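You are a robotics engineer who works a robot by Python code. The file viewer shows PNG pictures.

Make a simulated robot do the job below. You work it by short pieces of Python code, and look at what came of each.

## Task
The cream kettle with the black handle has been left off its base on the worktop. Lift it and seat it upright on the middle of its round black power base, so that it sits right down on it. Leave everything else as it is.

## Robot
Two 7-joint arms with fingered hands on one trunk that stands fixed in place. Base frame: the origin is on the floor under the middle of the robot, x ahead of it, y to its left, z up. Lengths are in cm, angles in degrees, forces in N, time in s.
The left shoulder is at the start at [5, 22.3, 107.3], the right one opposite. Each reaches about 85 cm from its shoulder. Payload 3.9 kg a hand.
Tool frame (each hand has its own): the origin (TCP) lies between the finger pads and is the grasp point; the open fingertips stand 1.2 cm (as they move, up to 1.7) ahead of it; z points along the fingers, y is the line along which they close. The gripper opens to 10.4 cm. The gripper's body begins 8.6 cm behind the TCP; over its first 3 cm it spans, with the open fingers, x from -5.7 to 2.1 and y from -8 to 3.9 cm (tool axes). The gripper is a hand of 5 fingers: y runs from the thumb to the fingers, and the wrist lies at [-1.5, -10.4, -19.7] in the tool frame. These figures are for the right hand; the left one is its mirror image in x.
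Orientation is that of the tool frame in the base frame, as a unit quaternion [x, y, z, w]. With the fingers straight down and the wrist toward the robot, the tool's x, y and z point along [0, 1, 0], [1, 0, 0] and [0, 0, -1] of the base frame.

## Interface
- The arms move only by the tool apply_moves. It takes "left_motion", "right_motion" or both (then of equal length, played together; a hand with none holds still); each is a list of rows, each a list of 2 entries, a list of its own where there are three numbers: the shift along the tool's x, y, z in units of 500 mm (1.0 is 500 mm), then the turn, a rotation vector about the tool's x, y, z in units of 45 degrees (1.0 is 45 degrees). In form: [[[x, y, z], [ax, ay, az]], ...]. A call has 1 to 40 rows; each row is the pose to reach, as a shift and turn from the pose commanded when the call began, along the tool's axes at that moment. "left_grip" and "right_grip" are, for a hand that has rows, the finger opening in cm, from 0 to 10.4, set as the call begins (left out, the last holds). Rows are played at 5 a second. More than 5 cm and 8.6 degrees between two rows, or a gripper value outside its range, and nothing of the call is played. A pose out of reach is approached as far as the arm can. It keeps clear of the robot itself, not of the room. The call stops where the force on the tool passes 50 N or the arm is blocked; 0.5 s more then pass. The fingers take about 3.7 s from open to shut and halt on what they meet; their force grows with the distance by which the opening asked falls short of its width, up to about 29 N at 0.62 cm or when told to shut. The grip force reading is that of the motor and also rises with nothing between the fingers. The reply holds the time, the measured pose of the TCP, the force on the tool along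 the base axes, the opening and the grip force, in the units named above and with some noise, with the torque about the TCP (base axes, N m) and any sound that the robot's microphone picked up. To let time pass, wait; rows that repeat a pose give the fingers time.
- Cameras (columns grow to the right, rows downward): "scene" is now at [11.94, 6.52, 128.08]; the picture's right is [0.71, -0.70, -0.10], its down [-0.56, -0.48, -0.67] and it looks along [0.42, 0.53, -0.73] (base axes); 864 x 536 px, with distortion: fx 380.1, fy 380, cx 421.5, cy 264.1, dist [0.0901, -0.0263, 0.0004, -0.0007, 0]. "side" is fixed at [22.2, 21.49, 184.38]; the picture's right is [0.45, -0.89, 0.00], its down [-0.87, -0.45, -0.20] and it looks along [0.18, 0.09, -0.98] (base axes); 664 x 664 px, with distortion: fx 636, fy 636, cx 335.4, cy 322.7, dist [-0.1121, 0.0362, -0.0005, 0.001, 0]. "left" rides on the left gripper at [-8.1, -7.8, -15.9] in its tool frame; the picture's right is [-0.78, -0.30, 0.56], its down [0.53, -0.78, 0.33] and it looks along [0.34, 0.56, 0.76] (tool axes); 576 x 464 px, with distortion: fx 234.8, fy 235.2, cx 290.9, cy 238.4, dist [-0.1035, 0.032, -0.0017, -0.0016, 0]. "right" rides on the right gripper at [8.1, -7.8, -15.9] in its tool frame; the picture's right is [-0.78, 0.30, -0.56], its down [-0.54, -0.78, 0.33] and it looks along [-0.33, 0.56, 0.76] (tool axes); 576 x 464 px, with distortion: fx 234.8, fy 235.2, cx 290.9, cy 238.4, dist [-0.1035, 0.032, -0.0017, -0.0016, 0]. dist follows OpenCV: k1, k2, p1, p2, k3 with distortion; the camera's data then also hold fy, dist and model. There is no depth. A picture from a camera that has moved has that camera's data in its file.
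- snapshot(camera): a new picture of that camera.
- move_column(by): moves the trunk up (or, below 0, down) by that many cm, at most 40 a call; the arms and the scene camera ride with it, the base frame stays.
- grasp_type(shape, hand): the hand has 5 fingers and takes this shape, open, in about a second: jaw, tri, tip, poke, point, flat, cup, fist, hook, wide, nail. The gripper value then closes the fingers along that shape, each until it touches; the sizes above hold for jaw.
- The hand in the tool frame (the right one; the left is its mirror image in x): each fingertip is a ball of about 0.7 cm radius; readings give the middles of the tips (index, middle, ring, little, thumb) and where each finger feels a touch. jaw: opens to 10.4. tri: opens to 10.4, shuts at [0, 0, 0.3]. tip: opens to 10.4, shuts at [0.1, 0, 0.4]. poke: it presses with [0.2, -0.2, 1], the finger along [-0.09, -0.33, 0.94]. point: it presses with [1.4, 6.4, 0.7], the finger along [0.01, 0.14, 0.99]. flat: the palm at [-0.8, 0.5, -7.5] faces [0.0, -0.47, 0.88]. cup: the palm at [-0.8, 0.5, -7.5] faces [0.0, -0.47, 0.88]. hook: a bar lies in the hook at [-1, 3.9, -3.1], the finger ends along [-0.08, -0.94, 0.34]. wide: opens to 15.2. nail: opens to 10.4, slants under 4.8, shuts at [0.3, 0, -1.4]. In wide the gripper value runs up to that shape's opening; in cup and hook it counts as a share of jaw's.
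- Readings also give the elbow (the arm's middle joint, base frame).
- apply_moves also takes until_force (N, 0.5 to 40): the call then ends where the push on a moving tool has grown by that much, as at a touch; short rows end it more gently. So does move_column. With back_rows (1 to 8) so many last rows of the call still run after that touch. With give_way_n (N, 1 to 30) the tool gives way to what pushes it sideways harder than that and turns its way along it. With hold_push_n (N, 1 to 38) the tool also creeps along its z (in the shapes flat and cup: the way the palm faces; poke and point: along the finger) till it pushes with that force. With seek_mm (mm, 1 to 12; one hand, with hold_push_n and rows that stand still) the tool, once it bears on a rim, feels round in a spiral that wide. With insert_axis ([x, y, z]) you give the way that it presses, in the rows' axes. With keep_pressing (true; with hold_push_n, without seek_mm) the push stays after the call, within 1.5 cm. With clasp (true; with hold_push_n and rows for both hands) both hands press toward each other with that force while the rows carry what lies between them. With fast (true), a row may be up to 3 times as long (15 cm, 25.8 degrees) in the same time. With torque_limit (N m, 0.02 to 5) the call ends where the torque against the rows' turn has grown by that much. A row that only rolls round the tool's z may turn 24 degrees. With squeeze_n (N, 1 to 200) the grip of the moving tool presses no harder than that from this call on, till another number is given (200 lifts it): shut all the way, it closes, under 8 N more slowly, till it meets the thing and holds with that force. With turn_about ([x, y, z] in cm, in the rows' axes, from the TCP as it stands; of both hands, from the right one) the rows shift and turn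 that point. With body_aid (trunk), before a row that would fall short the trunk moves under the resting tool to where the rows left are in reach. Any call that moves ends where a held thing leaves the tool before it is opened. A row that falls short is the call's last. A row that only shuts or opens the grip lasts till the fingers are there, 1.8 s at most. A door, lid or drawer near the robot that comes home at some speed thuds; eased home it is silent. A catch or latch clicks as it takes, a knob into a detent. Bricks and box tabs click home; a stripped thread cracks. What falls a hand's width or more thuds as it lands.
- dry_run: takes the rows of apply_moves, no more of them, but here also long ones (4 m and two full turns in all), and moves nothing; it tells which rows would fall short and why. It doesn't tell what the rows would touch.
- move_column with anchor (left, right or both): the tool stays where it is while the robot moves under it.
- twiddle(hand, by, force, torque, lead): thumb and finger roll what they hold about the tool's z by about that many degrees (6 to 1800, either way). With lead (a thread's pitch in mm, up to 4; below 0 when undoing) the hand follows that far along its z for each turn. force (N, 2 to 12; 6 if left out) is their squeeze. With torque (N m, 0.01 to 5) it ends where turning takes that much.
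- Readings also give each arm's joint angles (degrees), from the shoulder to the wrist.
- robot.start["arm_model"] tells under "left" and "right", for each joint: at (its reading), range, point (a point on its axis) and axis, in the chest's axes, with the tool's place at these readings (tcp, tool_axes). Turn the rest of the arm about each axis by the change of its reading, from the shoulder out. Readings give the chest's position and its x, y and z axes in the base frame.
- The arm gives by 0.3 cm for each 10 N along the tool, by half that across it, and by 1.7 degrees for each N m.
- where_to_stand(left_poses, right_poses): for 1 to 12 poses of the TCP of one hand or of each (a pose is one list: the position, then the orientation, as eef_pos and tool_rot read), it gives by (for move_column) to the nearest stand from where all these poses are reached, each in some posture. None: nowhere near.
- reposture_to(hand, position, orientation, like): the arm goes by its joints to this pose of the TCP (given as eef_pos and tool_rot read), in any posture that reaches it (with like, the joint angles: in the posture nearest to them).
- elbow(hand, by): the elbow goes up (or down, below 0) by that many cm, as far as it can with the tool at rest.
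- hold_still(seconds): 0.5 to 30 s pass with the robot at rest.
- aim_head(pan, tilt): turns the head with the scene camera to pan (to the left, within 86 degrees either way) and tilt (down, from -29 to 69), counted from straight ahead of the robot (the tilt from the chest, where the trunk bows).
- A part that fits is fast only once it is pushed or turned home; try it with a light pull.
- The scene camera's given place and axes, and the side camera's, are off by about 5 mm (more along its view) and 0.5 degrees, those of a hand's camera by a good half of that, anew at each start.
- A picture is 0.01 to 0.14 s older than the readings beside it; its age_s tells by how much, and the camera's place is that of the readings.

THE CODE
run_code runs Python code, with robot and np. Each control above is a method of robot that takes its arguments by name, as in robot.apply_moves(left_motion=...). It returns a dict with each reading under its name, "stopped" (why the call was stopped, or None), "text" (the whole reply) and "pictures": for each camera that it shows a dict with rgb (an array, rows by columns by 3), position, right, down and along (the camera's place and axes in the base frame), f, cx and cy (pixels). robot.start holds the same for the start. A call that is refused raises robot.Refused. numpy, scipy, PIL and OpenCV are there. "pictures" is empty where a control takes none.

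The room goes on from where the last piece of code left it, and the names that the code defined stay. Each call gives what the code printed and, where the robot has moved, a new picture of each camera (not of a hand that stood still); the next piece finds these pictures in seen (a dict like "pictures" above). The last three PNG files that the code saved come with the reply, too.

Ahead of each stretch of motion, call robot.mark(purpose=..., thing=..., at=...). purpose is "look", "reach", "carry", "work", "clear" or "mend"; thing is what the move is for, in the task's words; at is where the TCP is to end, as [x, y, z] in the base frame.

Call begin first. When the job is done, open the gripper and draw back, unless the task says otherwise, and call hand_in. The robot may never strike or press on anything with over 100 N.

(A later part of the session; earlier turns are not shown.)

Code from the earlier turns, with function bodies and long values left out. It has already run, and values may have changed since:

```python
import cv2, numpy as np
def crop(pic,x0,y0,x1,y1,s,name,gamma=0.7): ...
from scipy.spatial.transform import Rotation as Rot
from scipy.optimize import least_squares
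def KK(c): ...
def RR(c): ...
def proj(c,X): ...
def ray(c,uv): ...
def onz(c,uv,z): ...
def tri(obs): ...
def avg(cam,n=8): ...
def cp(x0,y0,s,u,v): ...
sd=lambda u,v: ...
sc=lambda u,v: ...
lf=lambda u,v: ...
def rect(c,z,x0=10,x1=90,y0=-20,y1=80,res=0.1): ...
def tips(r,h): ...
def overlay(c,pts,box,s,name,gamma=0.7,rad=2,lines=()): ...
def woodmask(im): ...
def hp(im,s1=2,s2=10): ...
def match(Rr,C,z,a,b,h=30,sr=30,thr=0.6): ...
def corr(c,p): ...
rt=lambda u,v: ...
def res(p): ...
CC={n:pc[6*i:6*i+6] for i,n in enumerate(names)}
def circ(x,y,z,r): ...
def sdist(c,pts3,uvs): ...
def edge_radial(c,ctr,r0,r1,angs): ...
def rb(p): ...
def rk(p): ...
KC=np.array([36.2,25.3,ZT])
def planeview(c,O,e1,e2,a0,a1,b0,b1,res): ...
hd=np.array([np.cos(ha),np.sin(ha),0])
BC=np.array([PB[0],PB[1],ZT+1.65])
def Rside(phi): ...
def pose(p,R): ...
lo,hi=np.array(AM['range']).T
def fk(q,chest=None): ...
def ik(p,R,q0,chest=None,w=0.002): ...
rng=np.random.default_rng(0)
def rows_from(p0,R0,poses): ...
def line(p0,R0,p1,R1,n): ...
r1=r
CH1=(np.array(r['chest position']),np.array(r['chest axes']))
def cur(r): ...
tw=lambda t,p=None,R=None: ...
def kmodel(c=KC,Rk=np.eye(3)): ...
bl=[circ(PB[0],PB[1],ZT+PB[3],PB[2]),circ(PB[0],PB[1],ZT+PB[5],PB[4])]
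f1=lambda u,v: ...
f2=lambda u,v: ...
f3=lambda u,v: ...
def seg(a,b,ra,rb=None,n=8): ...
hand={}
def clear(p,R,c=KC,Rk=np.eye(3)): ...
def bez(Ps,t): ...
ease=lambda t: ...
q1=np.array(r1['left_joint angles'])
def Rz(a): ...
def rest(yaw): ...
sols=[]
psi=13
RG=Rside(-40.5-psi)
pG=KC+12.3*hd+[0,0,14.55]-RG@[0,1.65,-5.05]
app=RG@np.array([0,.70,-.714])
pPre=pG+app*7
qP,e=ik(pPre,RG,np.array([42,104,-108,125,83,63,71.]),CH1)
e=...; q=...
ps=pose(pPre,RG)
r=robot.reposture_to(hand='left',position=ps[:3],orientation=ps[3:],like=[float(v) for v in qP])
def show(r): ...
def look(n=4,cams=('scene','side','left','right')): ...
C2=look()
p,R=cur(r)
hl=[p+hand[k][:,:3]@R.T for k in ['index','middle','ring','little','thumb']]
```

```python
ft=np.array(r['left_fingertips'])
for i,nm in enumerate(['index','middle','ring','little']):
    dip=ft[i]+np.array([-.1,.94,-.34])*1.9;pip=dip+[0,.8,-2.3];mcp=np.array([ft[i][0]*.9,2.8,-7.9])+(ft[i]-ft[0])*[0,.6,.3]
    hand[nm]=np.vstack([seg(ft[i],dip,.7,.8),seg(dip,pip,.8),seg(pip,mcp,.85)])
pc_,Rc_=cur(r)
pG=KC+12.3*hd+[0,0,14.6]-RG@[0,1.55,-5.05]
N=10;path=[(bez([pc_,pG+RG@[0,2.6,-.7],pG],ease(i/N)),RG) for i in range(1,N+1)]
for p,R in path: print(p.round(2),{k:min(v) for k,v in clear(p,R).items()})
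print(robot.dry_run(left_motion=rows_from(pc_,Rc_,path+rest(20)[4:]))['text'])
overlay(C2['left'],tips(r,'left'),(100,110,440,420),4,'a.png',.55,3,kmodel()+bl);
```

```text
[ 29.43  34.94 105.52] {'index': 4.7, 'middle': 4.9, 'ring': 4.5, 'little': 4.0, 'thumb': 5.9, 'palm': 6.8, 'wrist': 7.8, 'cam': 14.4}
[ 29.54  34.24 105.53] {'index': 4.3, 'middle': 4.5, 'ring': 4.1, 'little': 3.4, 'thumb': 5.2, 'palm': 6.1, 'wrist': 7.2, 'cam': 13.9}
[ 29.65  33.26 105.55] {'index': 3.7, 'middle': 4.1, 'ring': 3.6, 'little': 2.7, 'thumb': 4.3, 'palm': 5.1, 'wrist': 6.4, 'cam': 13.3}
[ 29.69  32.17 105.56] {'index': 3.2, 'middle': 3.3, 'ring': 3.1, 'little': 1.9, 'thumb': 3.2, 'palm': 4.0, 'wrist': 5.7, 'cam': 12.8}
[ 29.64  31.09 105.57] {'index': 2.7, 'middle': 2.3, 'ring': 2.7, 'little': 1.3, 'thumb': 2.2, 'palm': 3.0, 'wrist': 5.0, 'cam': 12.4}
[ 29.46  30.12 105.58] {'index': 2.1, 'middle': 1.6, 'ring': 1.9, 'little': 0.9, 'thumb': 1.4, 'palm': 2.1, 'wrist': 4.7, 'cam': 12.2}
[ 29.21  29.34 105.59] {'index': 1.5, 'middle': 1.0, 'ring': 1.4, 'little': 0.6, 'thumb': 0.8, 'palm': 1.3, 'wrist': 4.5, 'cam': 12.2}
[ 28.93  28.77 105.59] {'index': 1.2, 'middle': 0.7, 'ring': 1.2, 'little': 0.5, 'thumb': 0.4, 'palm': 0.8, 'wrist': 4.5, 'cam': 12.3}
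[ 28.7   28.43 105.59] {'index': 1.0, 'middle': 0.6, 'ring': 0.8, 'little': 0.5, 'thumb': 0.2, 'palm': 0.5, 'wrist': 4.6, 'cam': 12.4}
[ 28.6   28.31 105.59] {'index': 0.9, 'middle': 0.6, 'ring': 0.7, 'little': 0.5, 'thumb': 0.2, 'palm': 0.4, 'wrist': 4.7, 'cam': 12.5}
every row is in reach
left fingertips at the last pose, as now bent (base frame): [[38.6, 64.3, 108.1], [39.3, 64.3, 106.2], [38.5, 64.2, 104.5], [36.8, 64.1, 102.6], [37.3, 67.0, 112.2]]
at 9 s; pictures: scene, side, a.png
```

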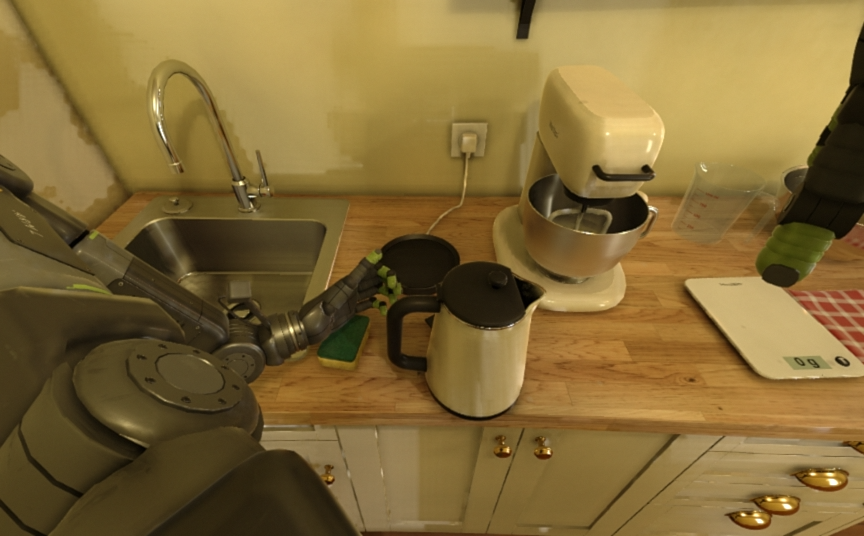

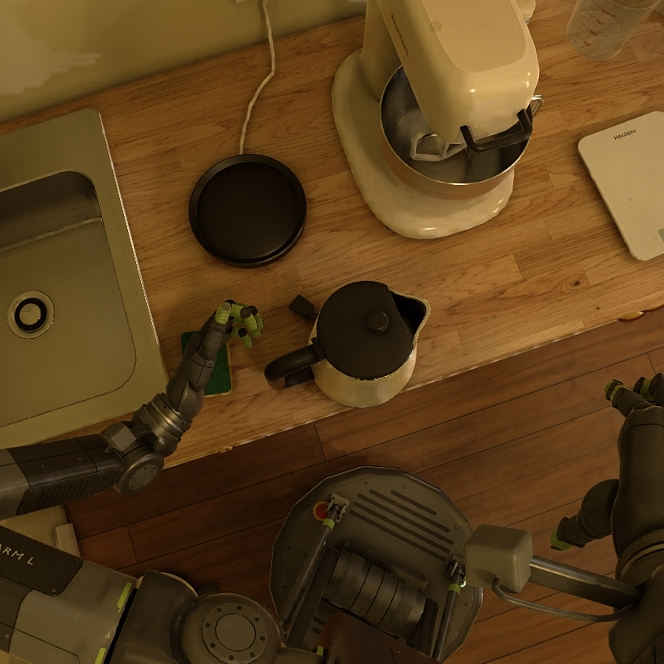

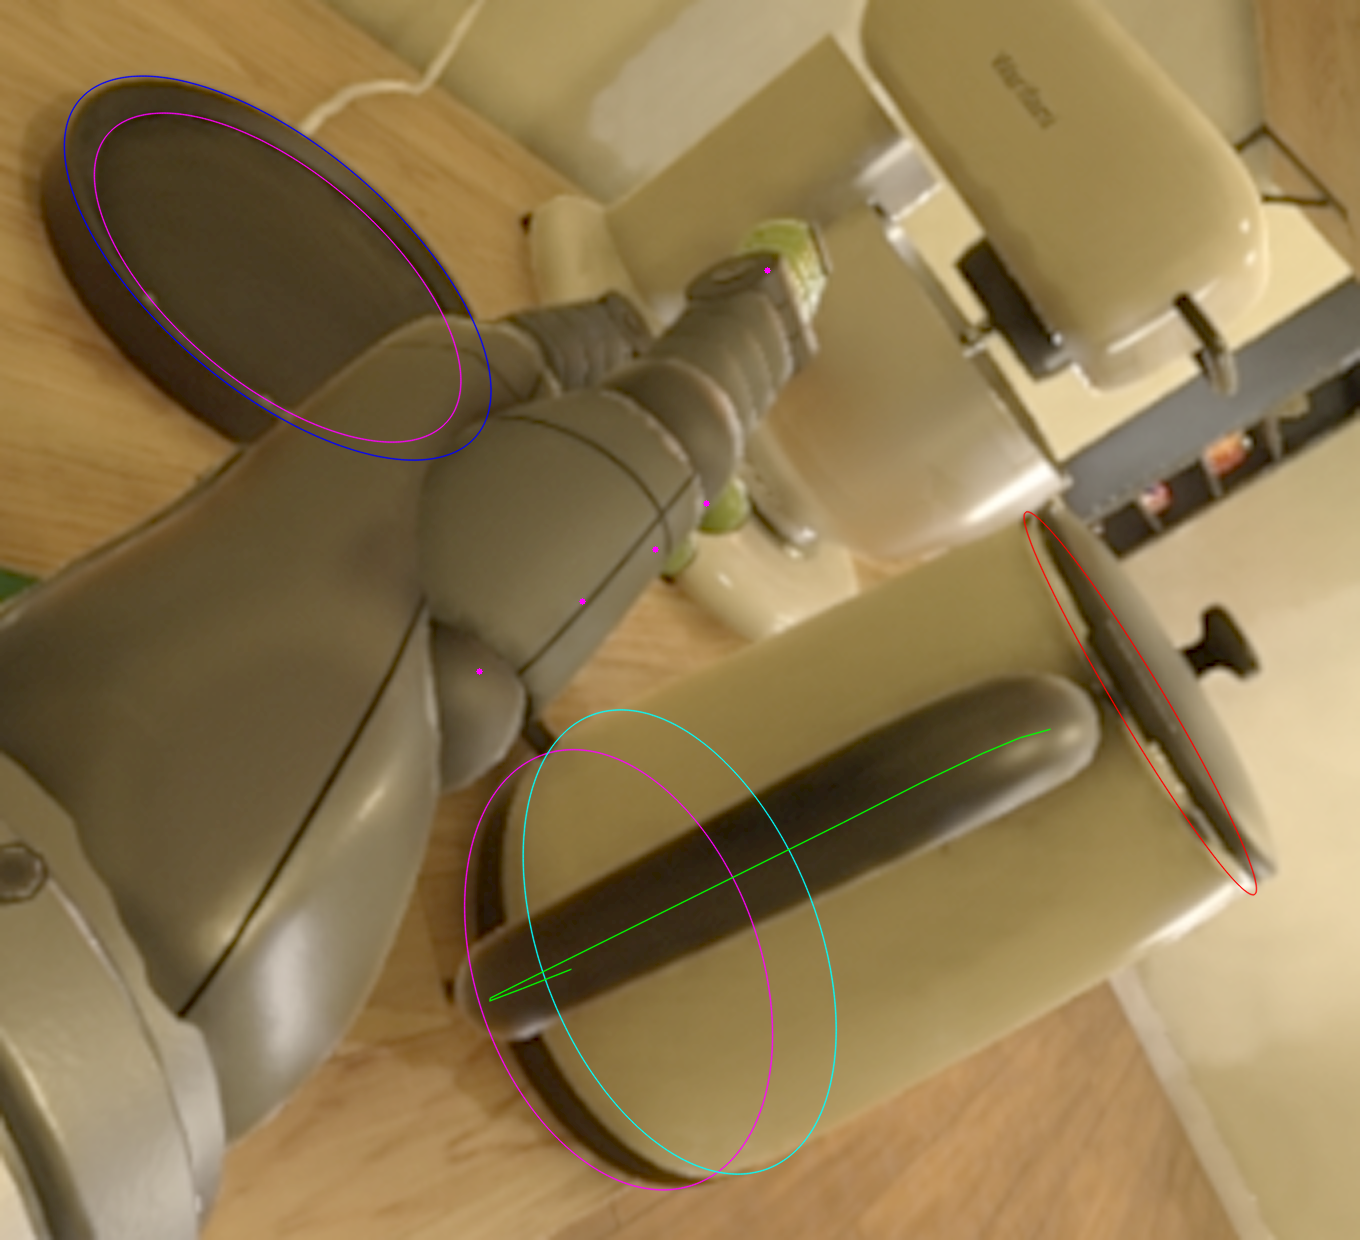

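```python
robot.mark(purpose="reach",thing="cream kettle's black handle",at=[float(v) for v in pG])
r=robot.apply_moves(left_motion=rows_from(pc_,RG,path),until_force=4);show(r)
C3=look();p,R=cur(r);print(clear(p,R))
overlay(C3['scene'],tips(r,'left'),(280,230,560,430),5,'a.png',.55,3,kmodel());overlay(C3['side'],tips(r,'left'),(170,260,450,460),5,'b.png',.55,3,kmodel());
```

```text
clock: 12.7
left_eef_pos: [28.71, 28.48, 105.63]
left_tool_rot: [0.318, 0.632, -0.32, 0.63]
left_wrist_force: [0.7, -0.6, -0.1]
left_wrist_torque: [0.02, 0.02, 0.0]
left_grip_width: 3.98
left_finger_force: 0.1
left_shape: hook
left_fingertips: [[-0.82, 3.39, -1.58], [1.03, 3.66, -0.99], [2.8, 3.17, -1.59], [4.69, 2.11, -3.03], [-4.8, 4.84, -4.17]]
left_joint angles: [36.5, 97.2, -106.1, 135.1, 87.4, 62.4, 55.1]
left_elbow: [-0.61, 55.06, 127.63]
left joints allow a turn about the tool's z of: [360.0, -60.0]
chest position: [-3.05, 0.2, 125.96]
chest axes: [[1.0, 0.0, -0.0012], [0.0, 1.0, -0.002], [0.0012, 0.002, 1.0]] 
stopped: None
{'index': (1.0, 1.5), 'middle': (1.0, 0.6), 'ring': (0.9, 1.1), 'little': (0.5, 2.5), 'thumb': (0.3, 4.6), 'palm': (0.5, 6.5), 'wrist': (4.6, 11.1), 'cam': (12.4, 17.9)}
at 13 s; pictures: scene, left, side, a.png, b.png
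```

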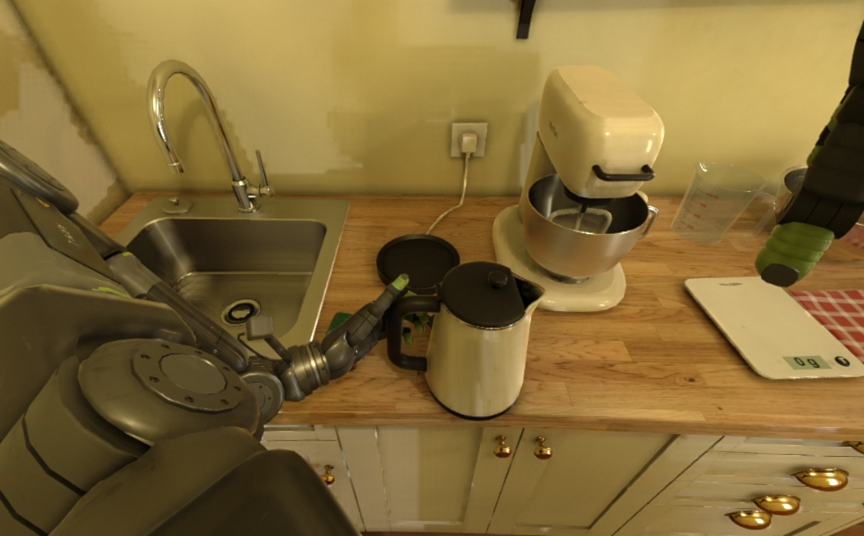

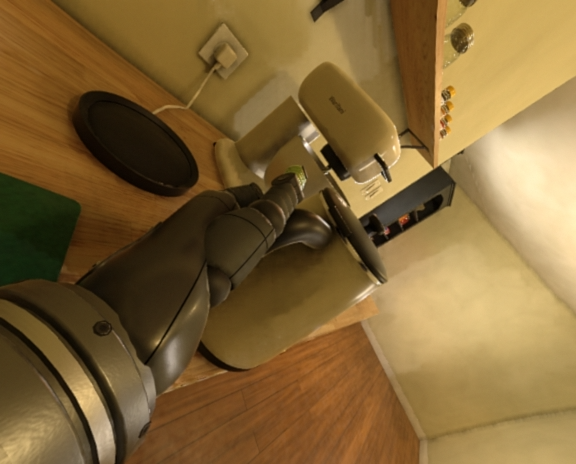

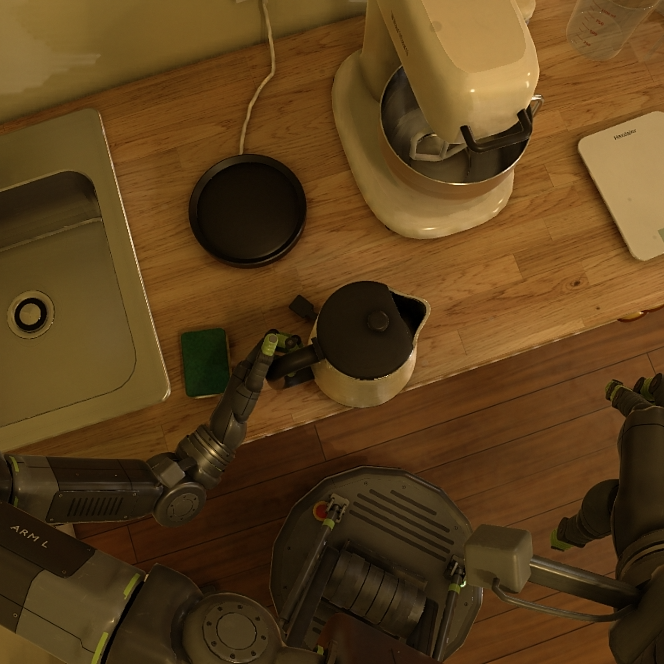

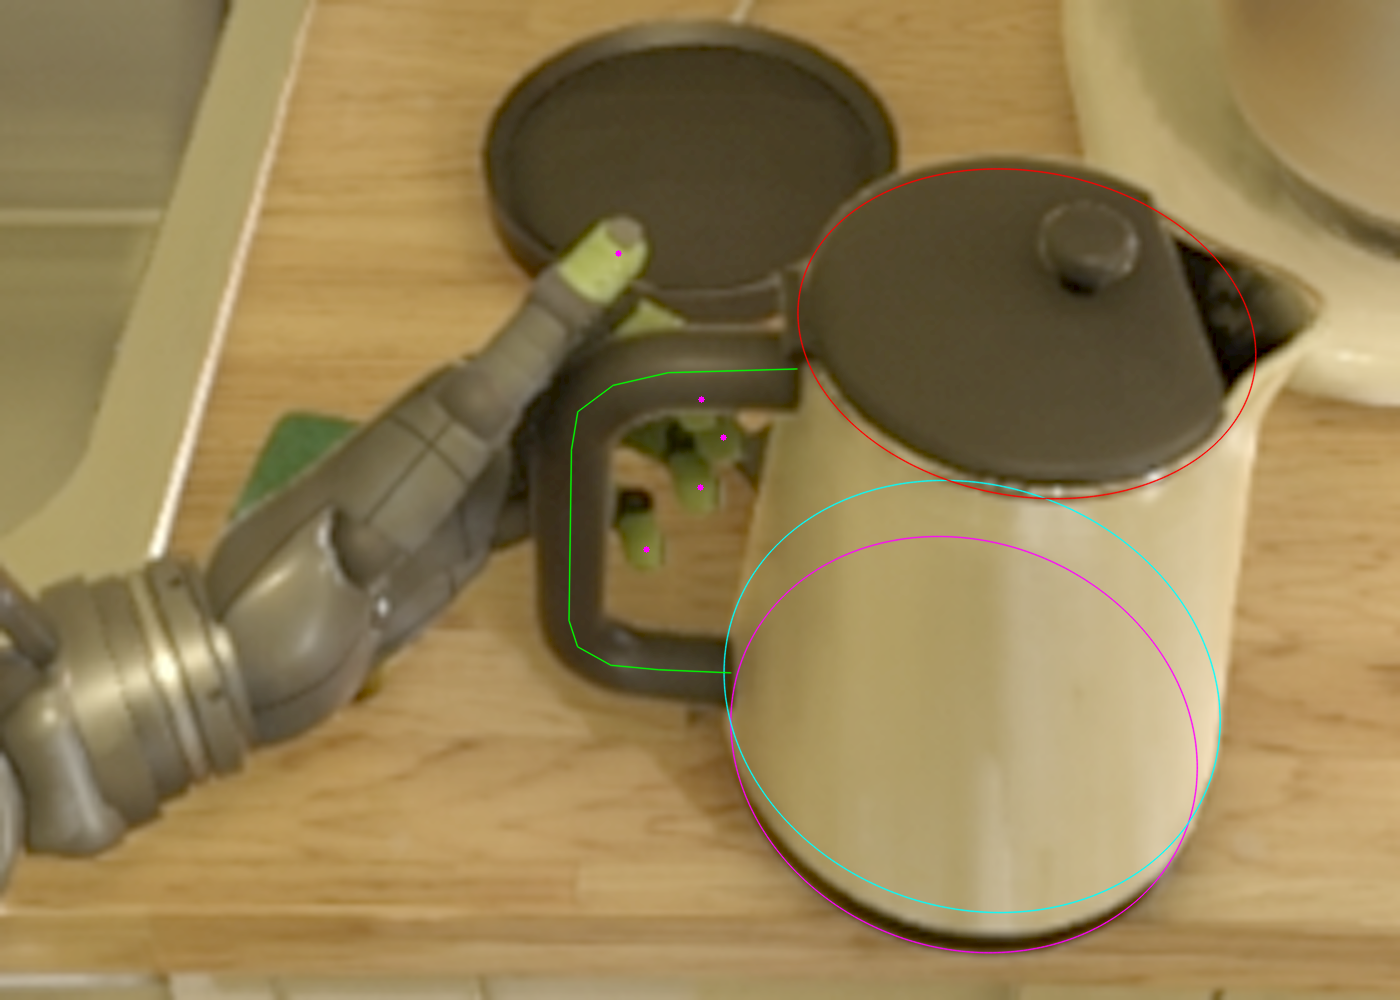

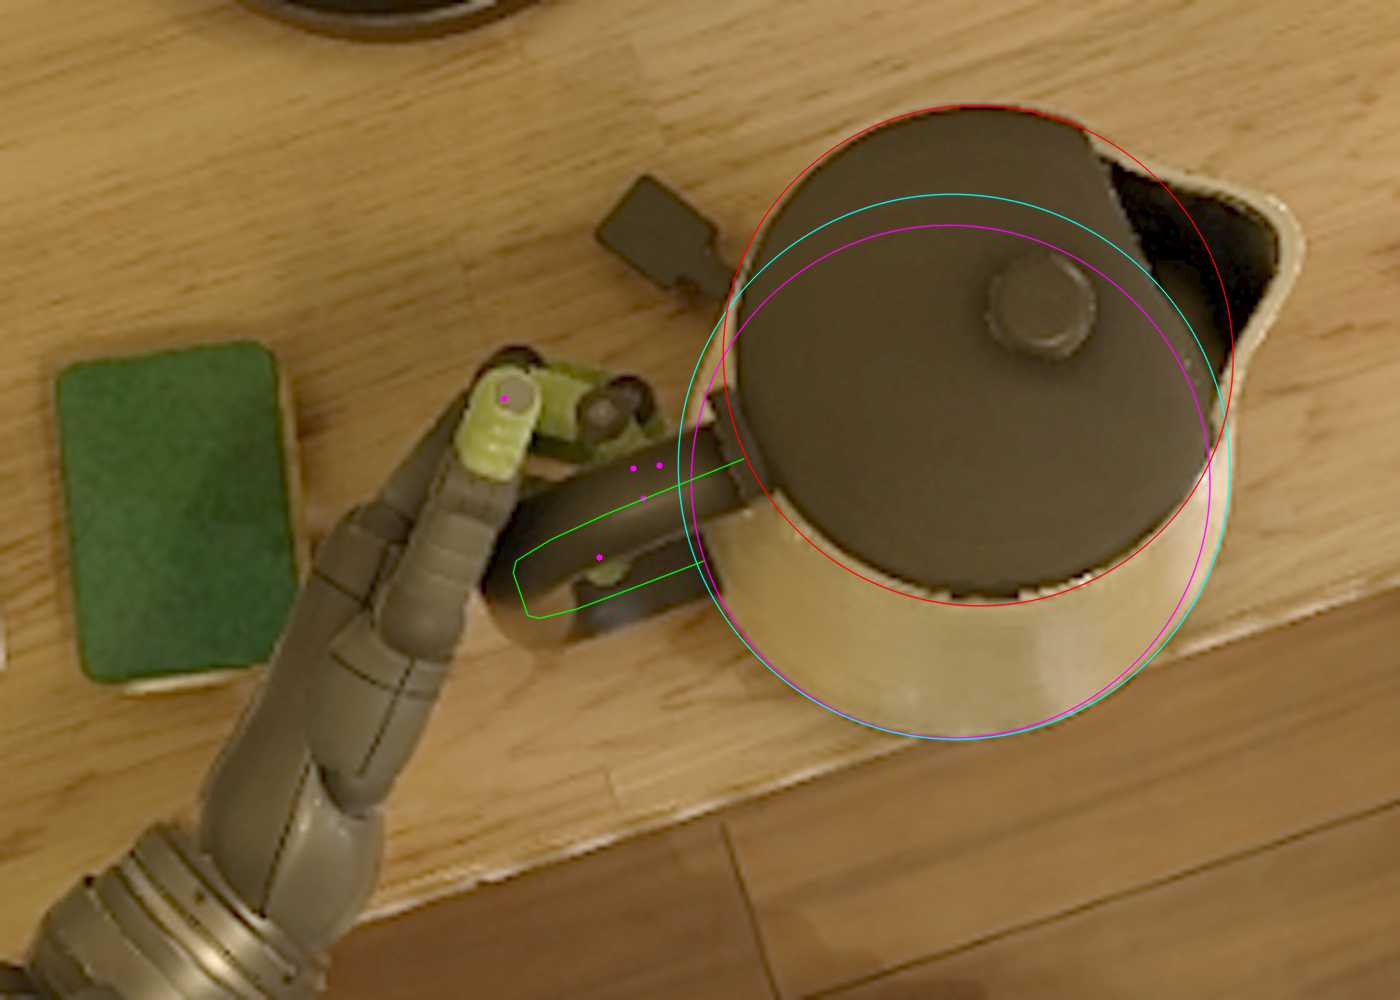

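```python
pc_,Rc_=cur(r);pG2=pc_+RG@[0,-.3,.25]
robot.mark(purpose="reach",thing="cream kettle's black handle",at=[float(v) for v in pG2])
r=robot.apply_moves(left_motion=rows_from(pc_,RG,line(pc_,RG,pG2,RG,3)+[(pG2,RG)]*14),left_grip=0);show(r)
C4=look();r4=r
overlay(C4['scene'],tips(r,'left'),(280,230,560,430),5,'a.png',.55,3,kmodel());overlay(C4['side'],tips(r,'left'),(170,260,450,460),5,'b.png',.55,3,kmodel());
```

```text
clock: 16.7
left_eef_pos: [28.73, 27.88, 105.81]
left_tool_rot: [0.319, 0.63, -0.319, 0.632]
left_wrist_force: [0.8, 1.0, 0.2]
left_mean force: [2.55, -0.17, 0.41]
left_wrist_torque: [-0.11, -0.14, 0.04]
left_grip_width: 0.76
left_finger_force: 28.4
left_shape: hook
left_fingertips: [[-0.73, -0.17, -4.65], [1.0, -0.54, -5.34], [2.71, -0.38, -5.14], [4.43, 0.5, -4.3], [-5.12, 4.77, -4.2]]
left_touch: [[-0.67, 0.2, -4.98], [1.03, 2.19, -5.61], [2.75, 0.02, -5.28], [4.78, 2.05, -6.49], [-3.42, 1.6, -5.64]]
left_joint angles: [36.5, 96.3, -106.1, 135.6, 87.9, 63.0, 53.6]
left_elbow: [-0.93, 55.09, 126.96]
left joints allow a turn about the tool's z of: [360.0, -150.0]
chest position: [-2.93, 0.23, 126.06]
chest axes: [[1.0, 0.0, -0.0017], [0.0, 1.0, -0.002], [0.0017, 0.002, 1.0]] 
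stopped: None
at 17 s; pictures: scene, left, side, a.png, b.png
```

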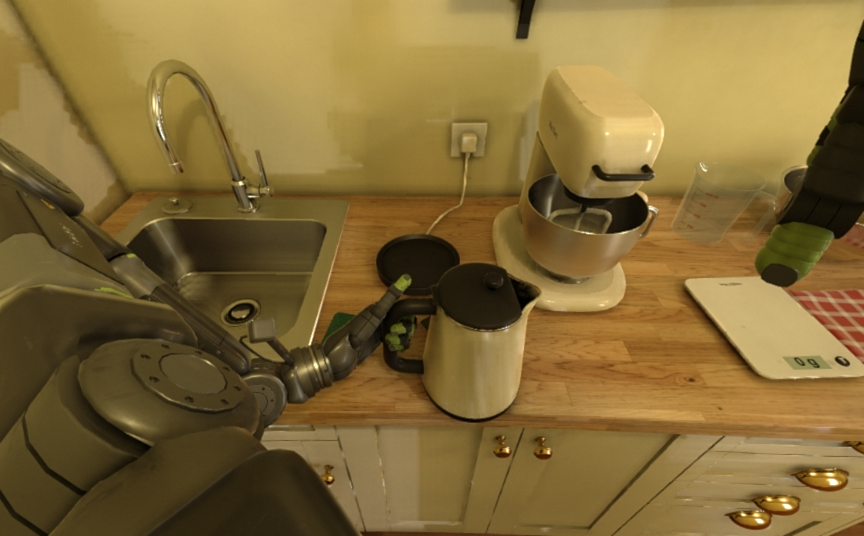

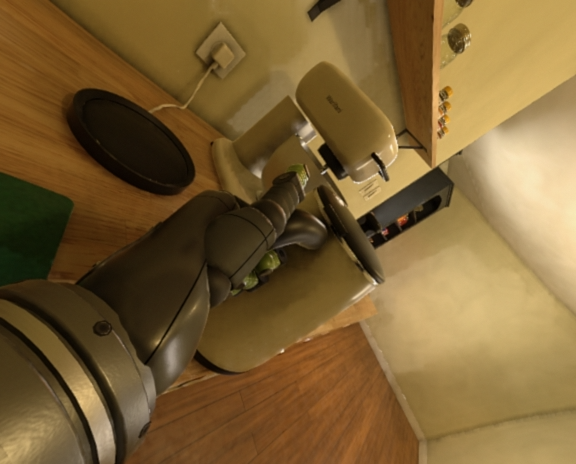

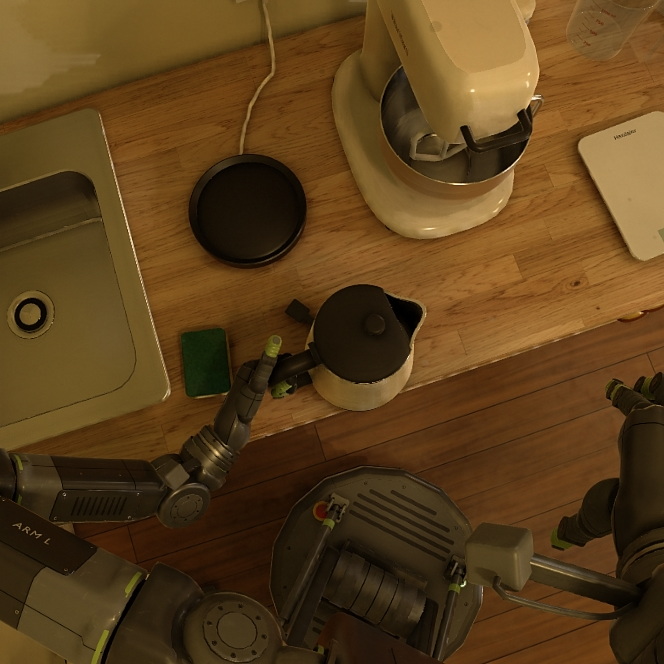

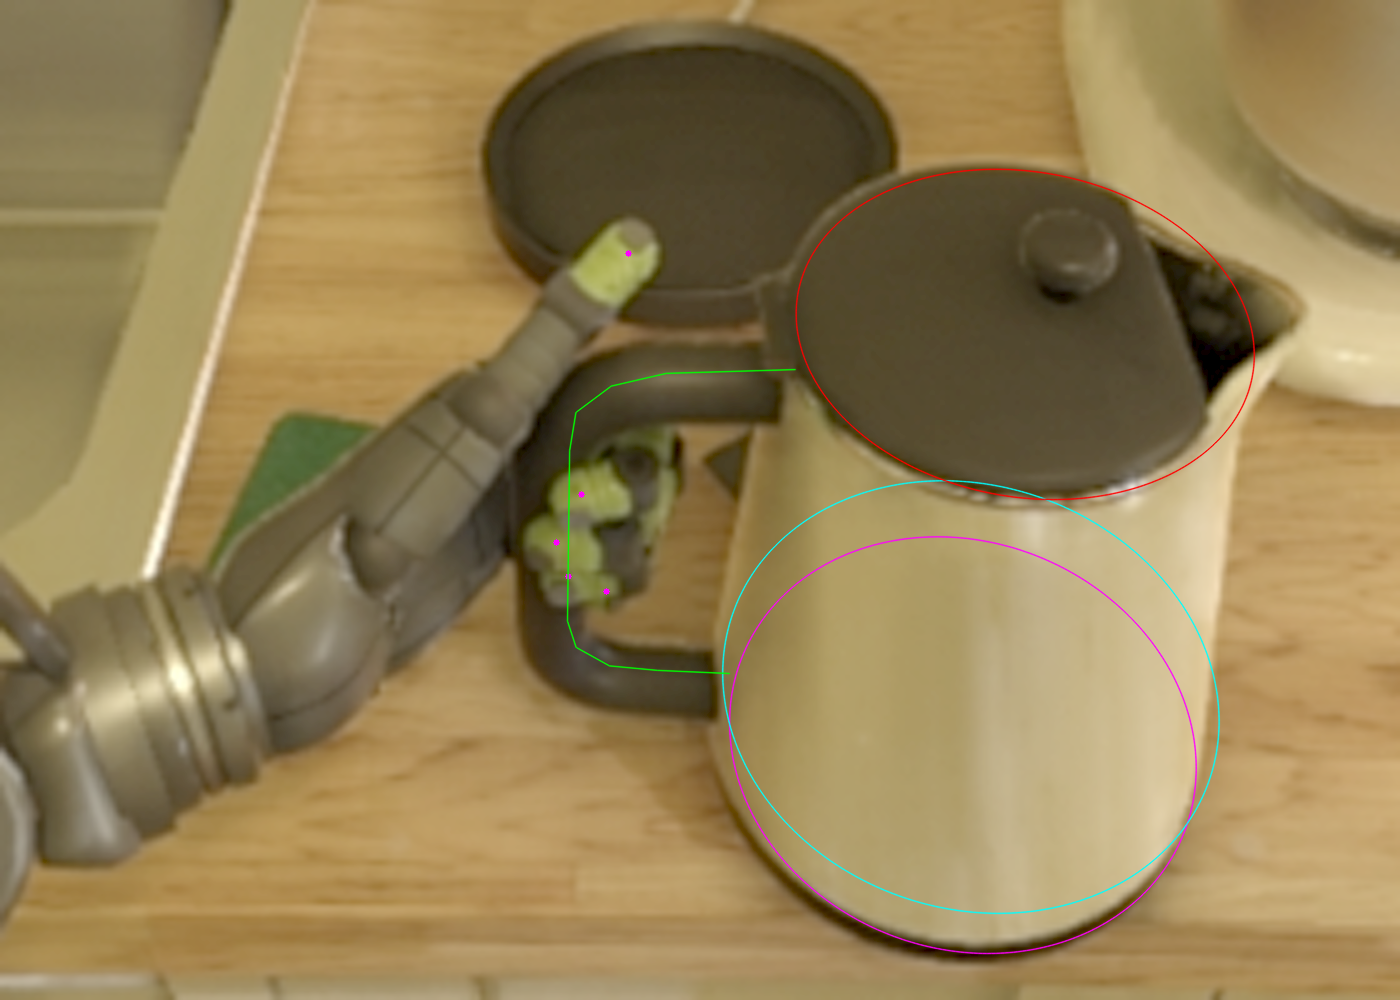

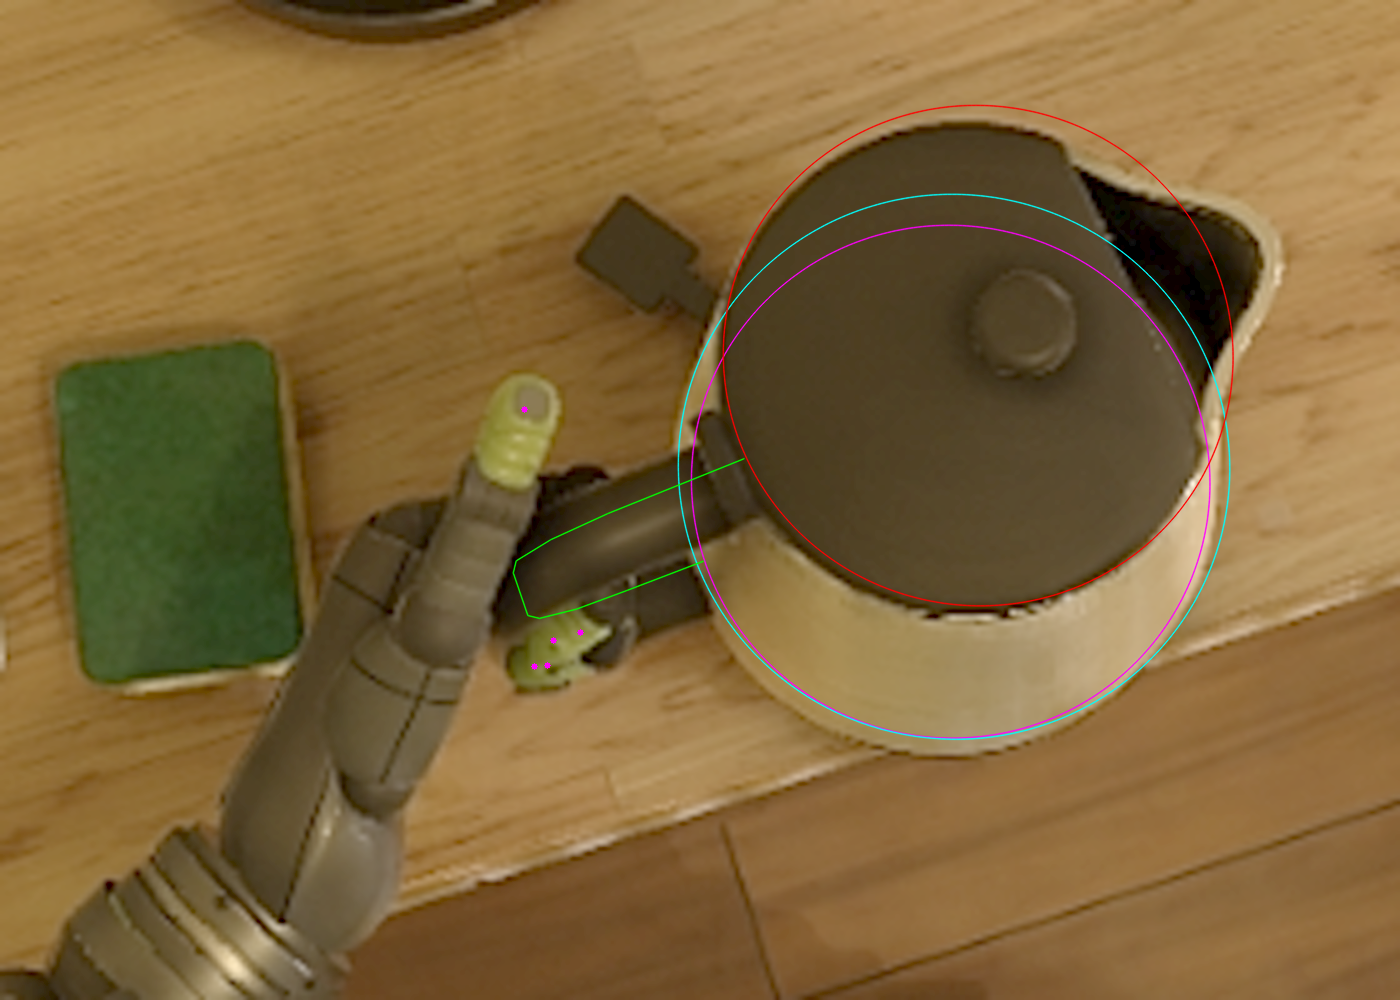

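```python
pc_,Rc_=cur(r);pL=pc_+[1,2,4.8];N=9
path=[(bez([pc_,pc_+[0,0,3.5],pL],ease(i/N)),RG) for i in range(1,N+1)]
d=robot.dry_run(left_motion=rows_from(pc_,RG,path));print(d['text'])
if 'every row is in reach' in d['text']:
    robot.mark(purpose="carry",thing="cream kettle",at=[float(v) for v in pL])
    r=robot.apply_moves(left_motion=rows_from(pc_,RG,path));show(r)
    C5=look();r5=r;km=kmodel(KC+[-.7,.25,0]+cur(r)[0]-pc_)
    overlay(C5['scene'],tips(r,'left'),(290,210,570,430),5,'a.png',.55,3,km);overlay(C5['side'],tips(r,'left'),(170,240,450,440),5,'b.png',.55,3,km);
```

```text
every row is in reach
left fingertips at the last pose, as now bent (base frame): [[26.7, 33.6, 111.1], [26.0, 33.9, 109.4], [26.2, 33.8, 107.7], [27.5, 33.6, 106.0], [31.0, 36.1, 115.5]]
clock: 20.0
left_eef_pos: [29.68, 29.77, 110.35]
left_tool_rot: [0.317, 0.633, -0.317, 0.631]
left_wrist_force: [-0.5, -0.5, -12.1]
left_wrist_torque: [0.23, 0.32, -0.04]
left_grip_width: 0.25
left_finger_force: 28.4
left_shape: hook
left_fingertips: [[-0.68, -0.9, -5.44], [0.96, -1.14, -6.49], [2.72, -1.18, -6.42], [4.38, -0.3, -5.32], [-3.97, 5.11, -4.41]]
left_touch: [[-1.03, 1.85, -5.36], [0.95, -0.61, -6.32], [2.78, -0.76, -6.43], [4.3, -0.12, -5.79], -]
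left_joint angles: [38.5, 106.7, -100.0, 140.3, 89.4, 55.5, 59.7]
left_elbow: [-4.18, 54.35, 131.71]
left joints allow a turn about the tool's z of: [300.0, -20.0]
chest position: [-2.88, 0.29, 125.94]
chest axes: [[1.0, 0.0, -0.0019], [0.0, 1.0, -0.0027], [0.0019, 0.0027, 1.0]] 
stopped: None
at 20 s; pictures: scene, left, side, a.png, b.png
```

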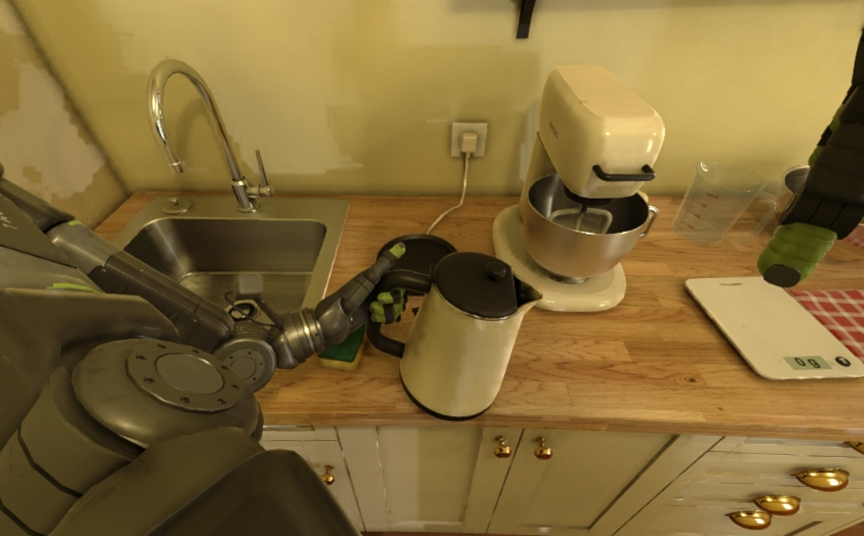

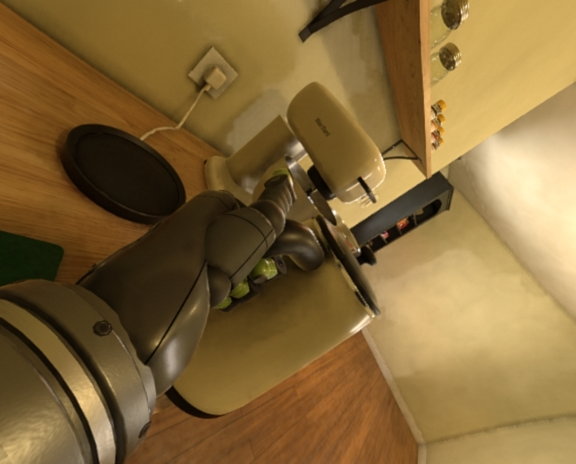

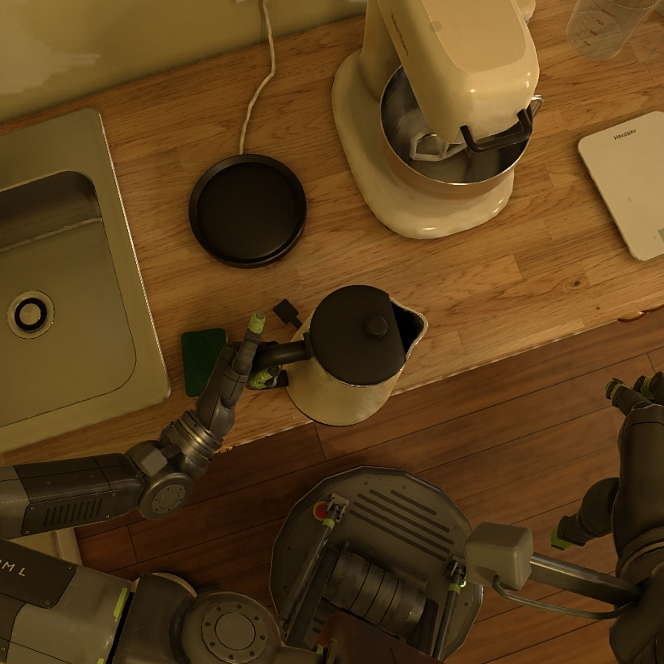

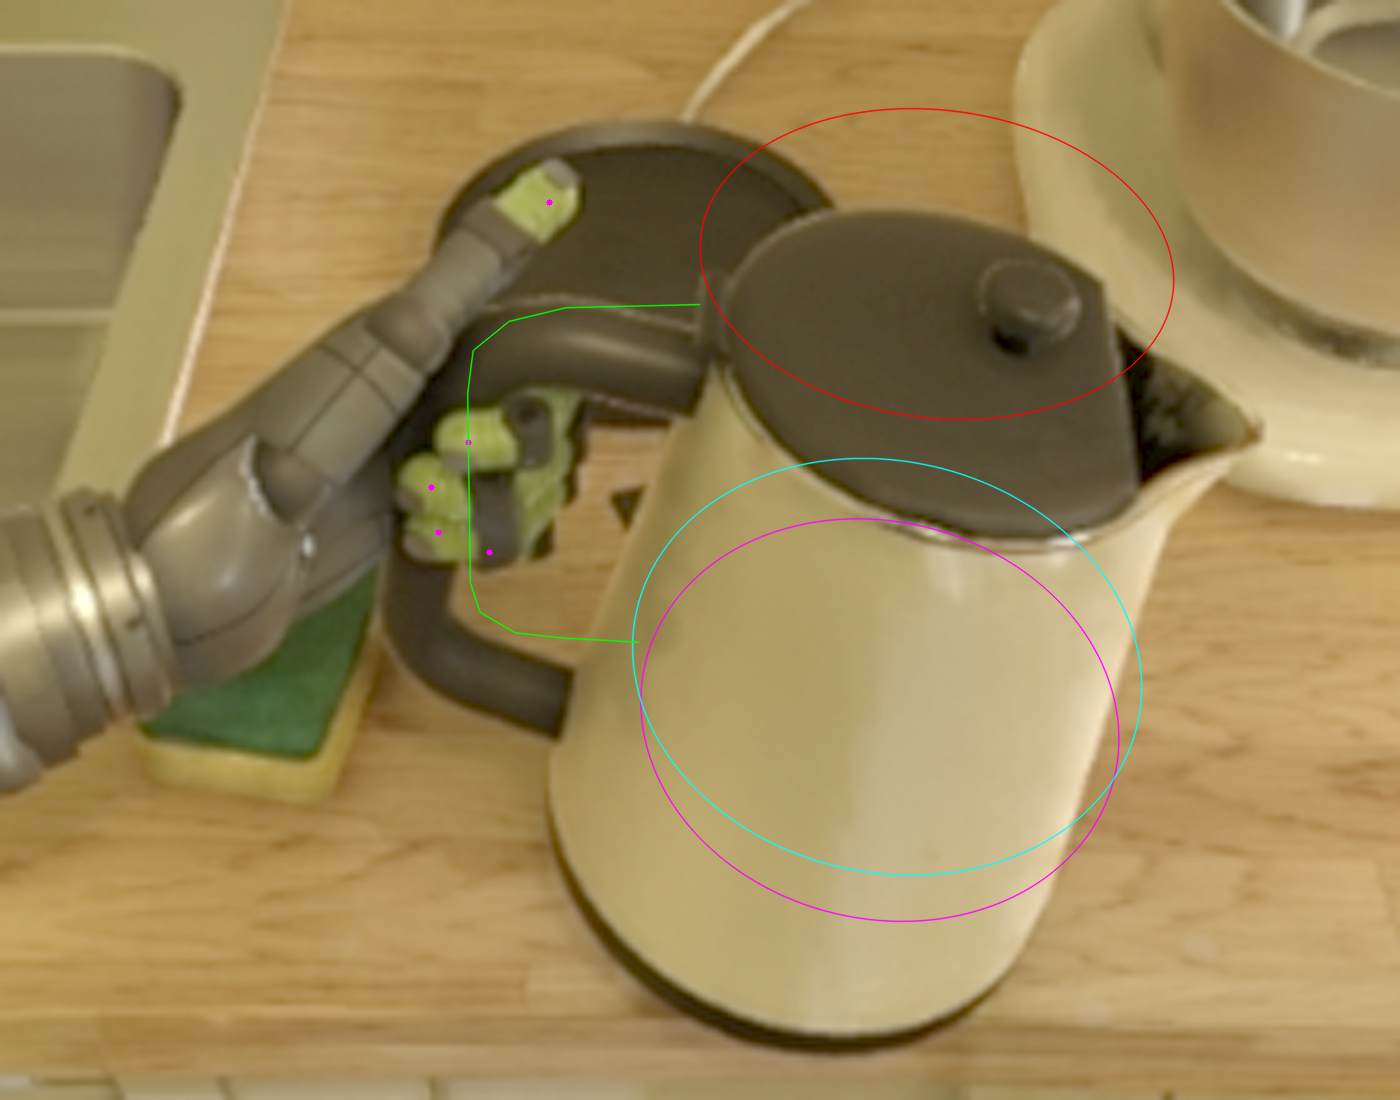

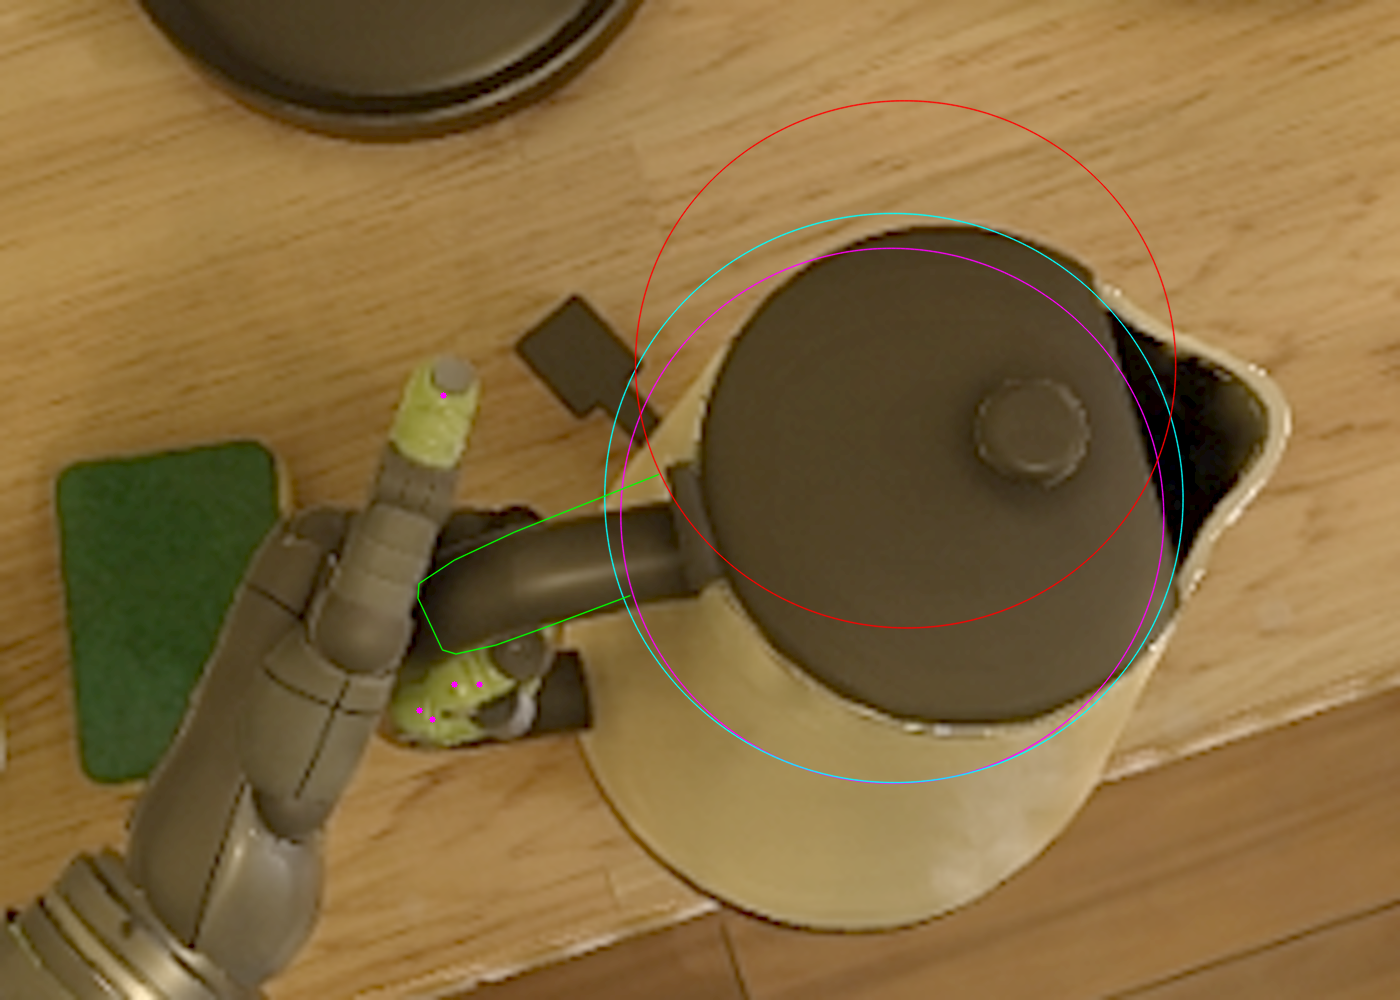

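```python
LM={'knob':np.array([37.29,24.33,113.27])-KC,'spout':np.array([42.32,19.92,110.59])-KC,'lev1':np.array([39.78,37.24,93.34])-KC,'lev2':np.array([37.45,37.64,93.35])-KC}
s5=lambda u,v:cp(290,210,5,u,v);d5=lambda u,v:cp(170,240,5,u,v)
cb=circ(0,0,0,7.66);cbody=np.vstack([circ(0,0,2.88,7.9),circ(0,0,19.46,6.0),circ(0,0,1.4,7.8),cb]);ctop=circ(0,0,19.46,6.0)
def fitk(C,lms,sils,c0,R0=np.eye(3)):
    def f(x):
        Rk=Rot.from_rotvec(np.radians(x[3:]-100)).as_matrix()@R0;c=x[:3];o=[]
        for n,k,uv in lms:o+=list(proj(C[n],c+Rk@LM[k])[0]-uv)
        for n,m,e in sils:o+=list(sdist(C[n],c+m@Rk.T,e))
        return np.array(o)
    s=least_squares(f,np.r_[c0,100,100,100],loss='soft_l1',diff_step=1e-4);Rk=Rot.from_rotvec(np.radians(s.x[3:]-100)).as_matrix()@R0
    print('res',s.fun.round(1));return s.x[:3],Rk
def rep(c,Rk):
    h=Rk@hd;print('bottom',c.round(2),'axis',Rk[:,2].round(3),'tilt',np.degrees(np.arccos(Rk[2,2])).round(1),'handle heading',np.degrees(np.arctan2(h[1],h[0])).round(1),'lowest',(c+cb@Rk.T)[:,2].min().round(2))
c5,Rk5=fitk(C5,[('scene','knob',s5(1030,298)),('side','knob',d5(1032,430)),('scene','spout',s5(1255,428)),('side','spout',d5(1283,403)),('side','lev1',d5(577,294)),('side','lev2',d5(516,348))],
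 [('scene',cb,[s5(*p) for p in [(600,935),(680,1005),(760,1040),(840,1053),(920,1038)]]),('scene',cbody,[s5(*p) for p in [(670,455),(600,610),(550,770),(1150,570),(1100,735),(1050,895)]]),
 ('side',cbody,[d5(*p) for p in [(600,790),(700,888),(850,934),(980,903),(1080,815),(1130,715),(670,415)]]),('side',ctop,[d5(*p) for p in [(950,226),(830,255),(735,335),(700,430),(800,683),(940,738),(1080,707)]])],KC+[-3,3,2])
rep(c5,Rk5);km=kmodel(c5,Rk5)
overlay(C5['scene'],[],(290,210,570,430),5,'a.png',.55,3,km);overlay(C5['left'],[],(130,170,410,440),4,'b.png',.55,3,km);overlay(C5['right'],[],(0,130,200,330),5,'c.png',.55,3,km);
```

```text
res [ 1.1  0.3  1.  -0.   2.2 -0.5  1.2  0.7 -0.1  0.5  0.1  0.4 -0.2 -0.9
 -1.  -0.4 -0.2 -1.6 -0.1  1.   0.5 -0.  -0.6  0.5 -0.1  1.2  1.6  0.6
 -0.  -1.   0.4 -0.9 -1.  -1.8 -0.4  0.2 -0.4]
bottom [32.18 27.03 93.85] axis [ 0.14  -0.082  0.987] tilt 9.3 handle heading 131.0 lowest 92.61
at 20 s; pictures: a.png, b.png, c.png
```

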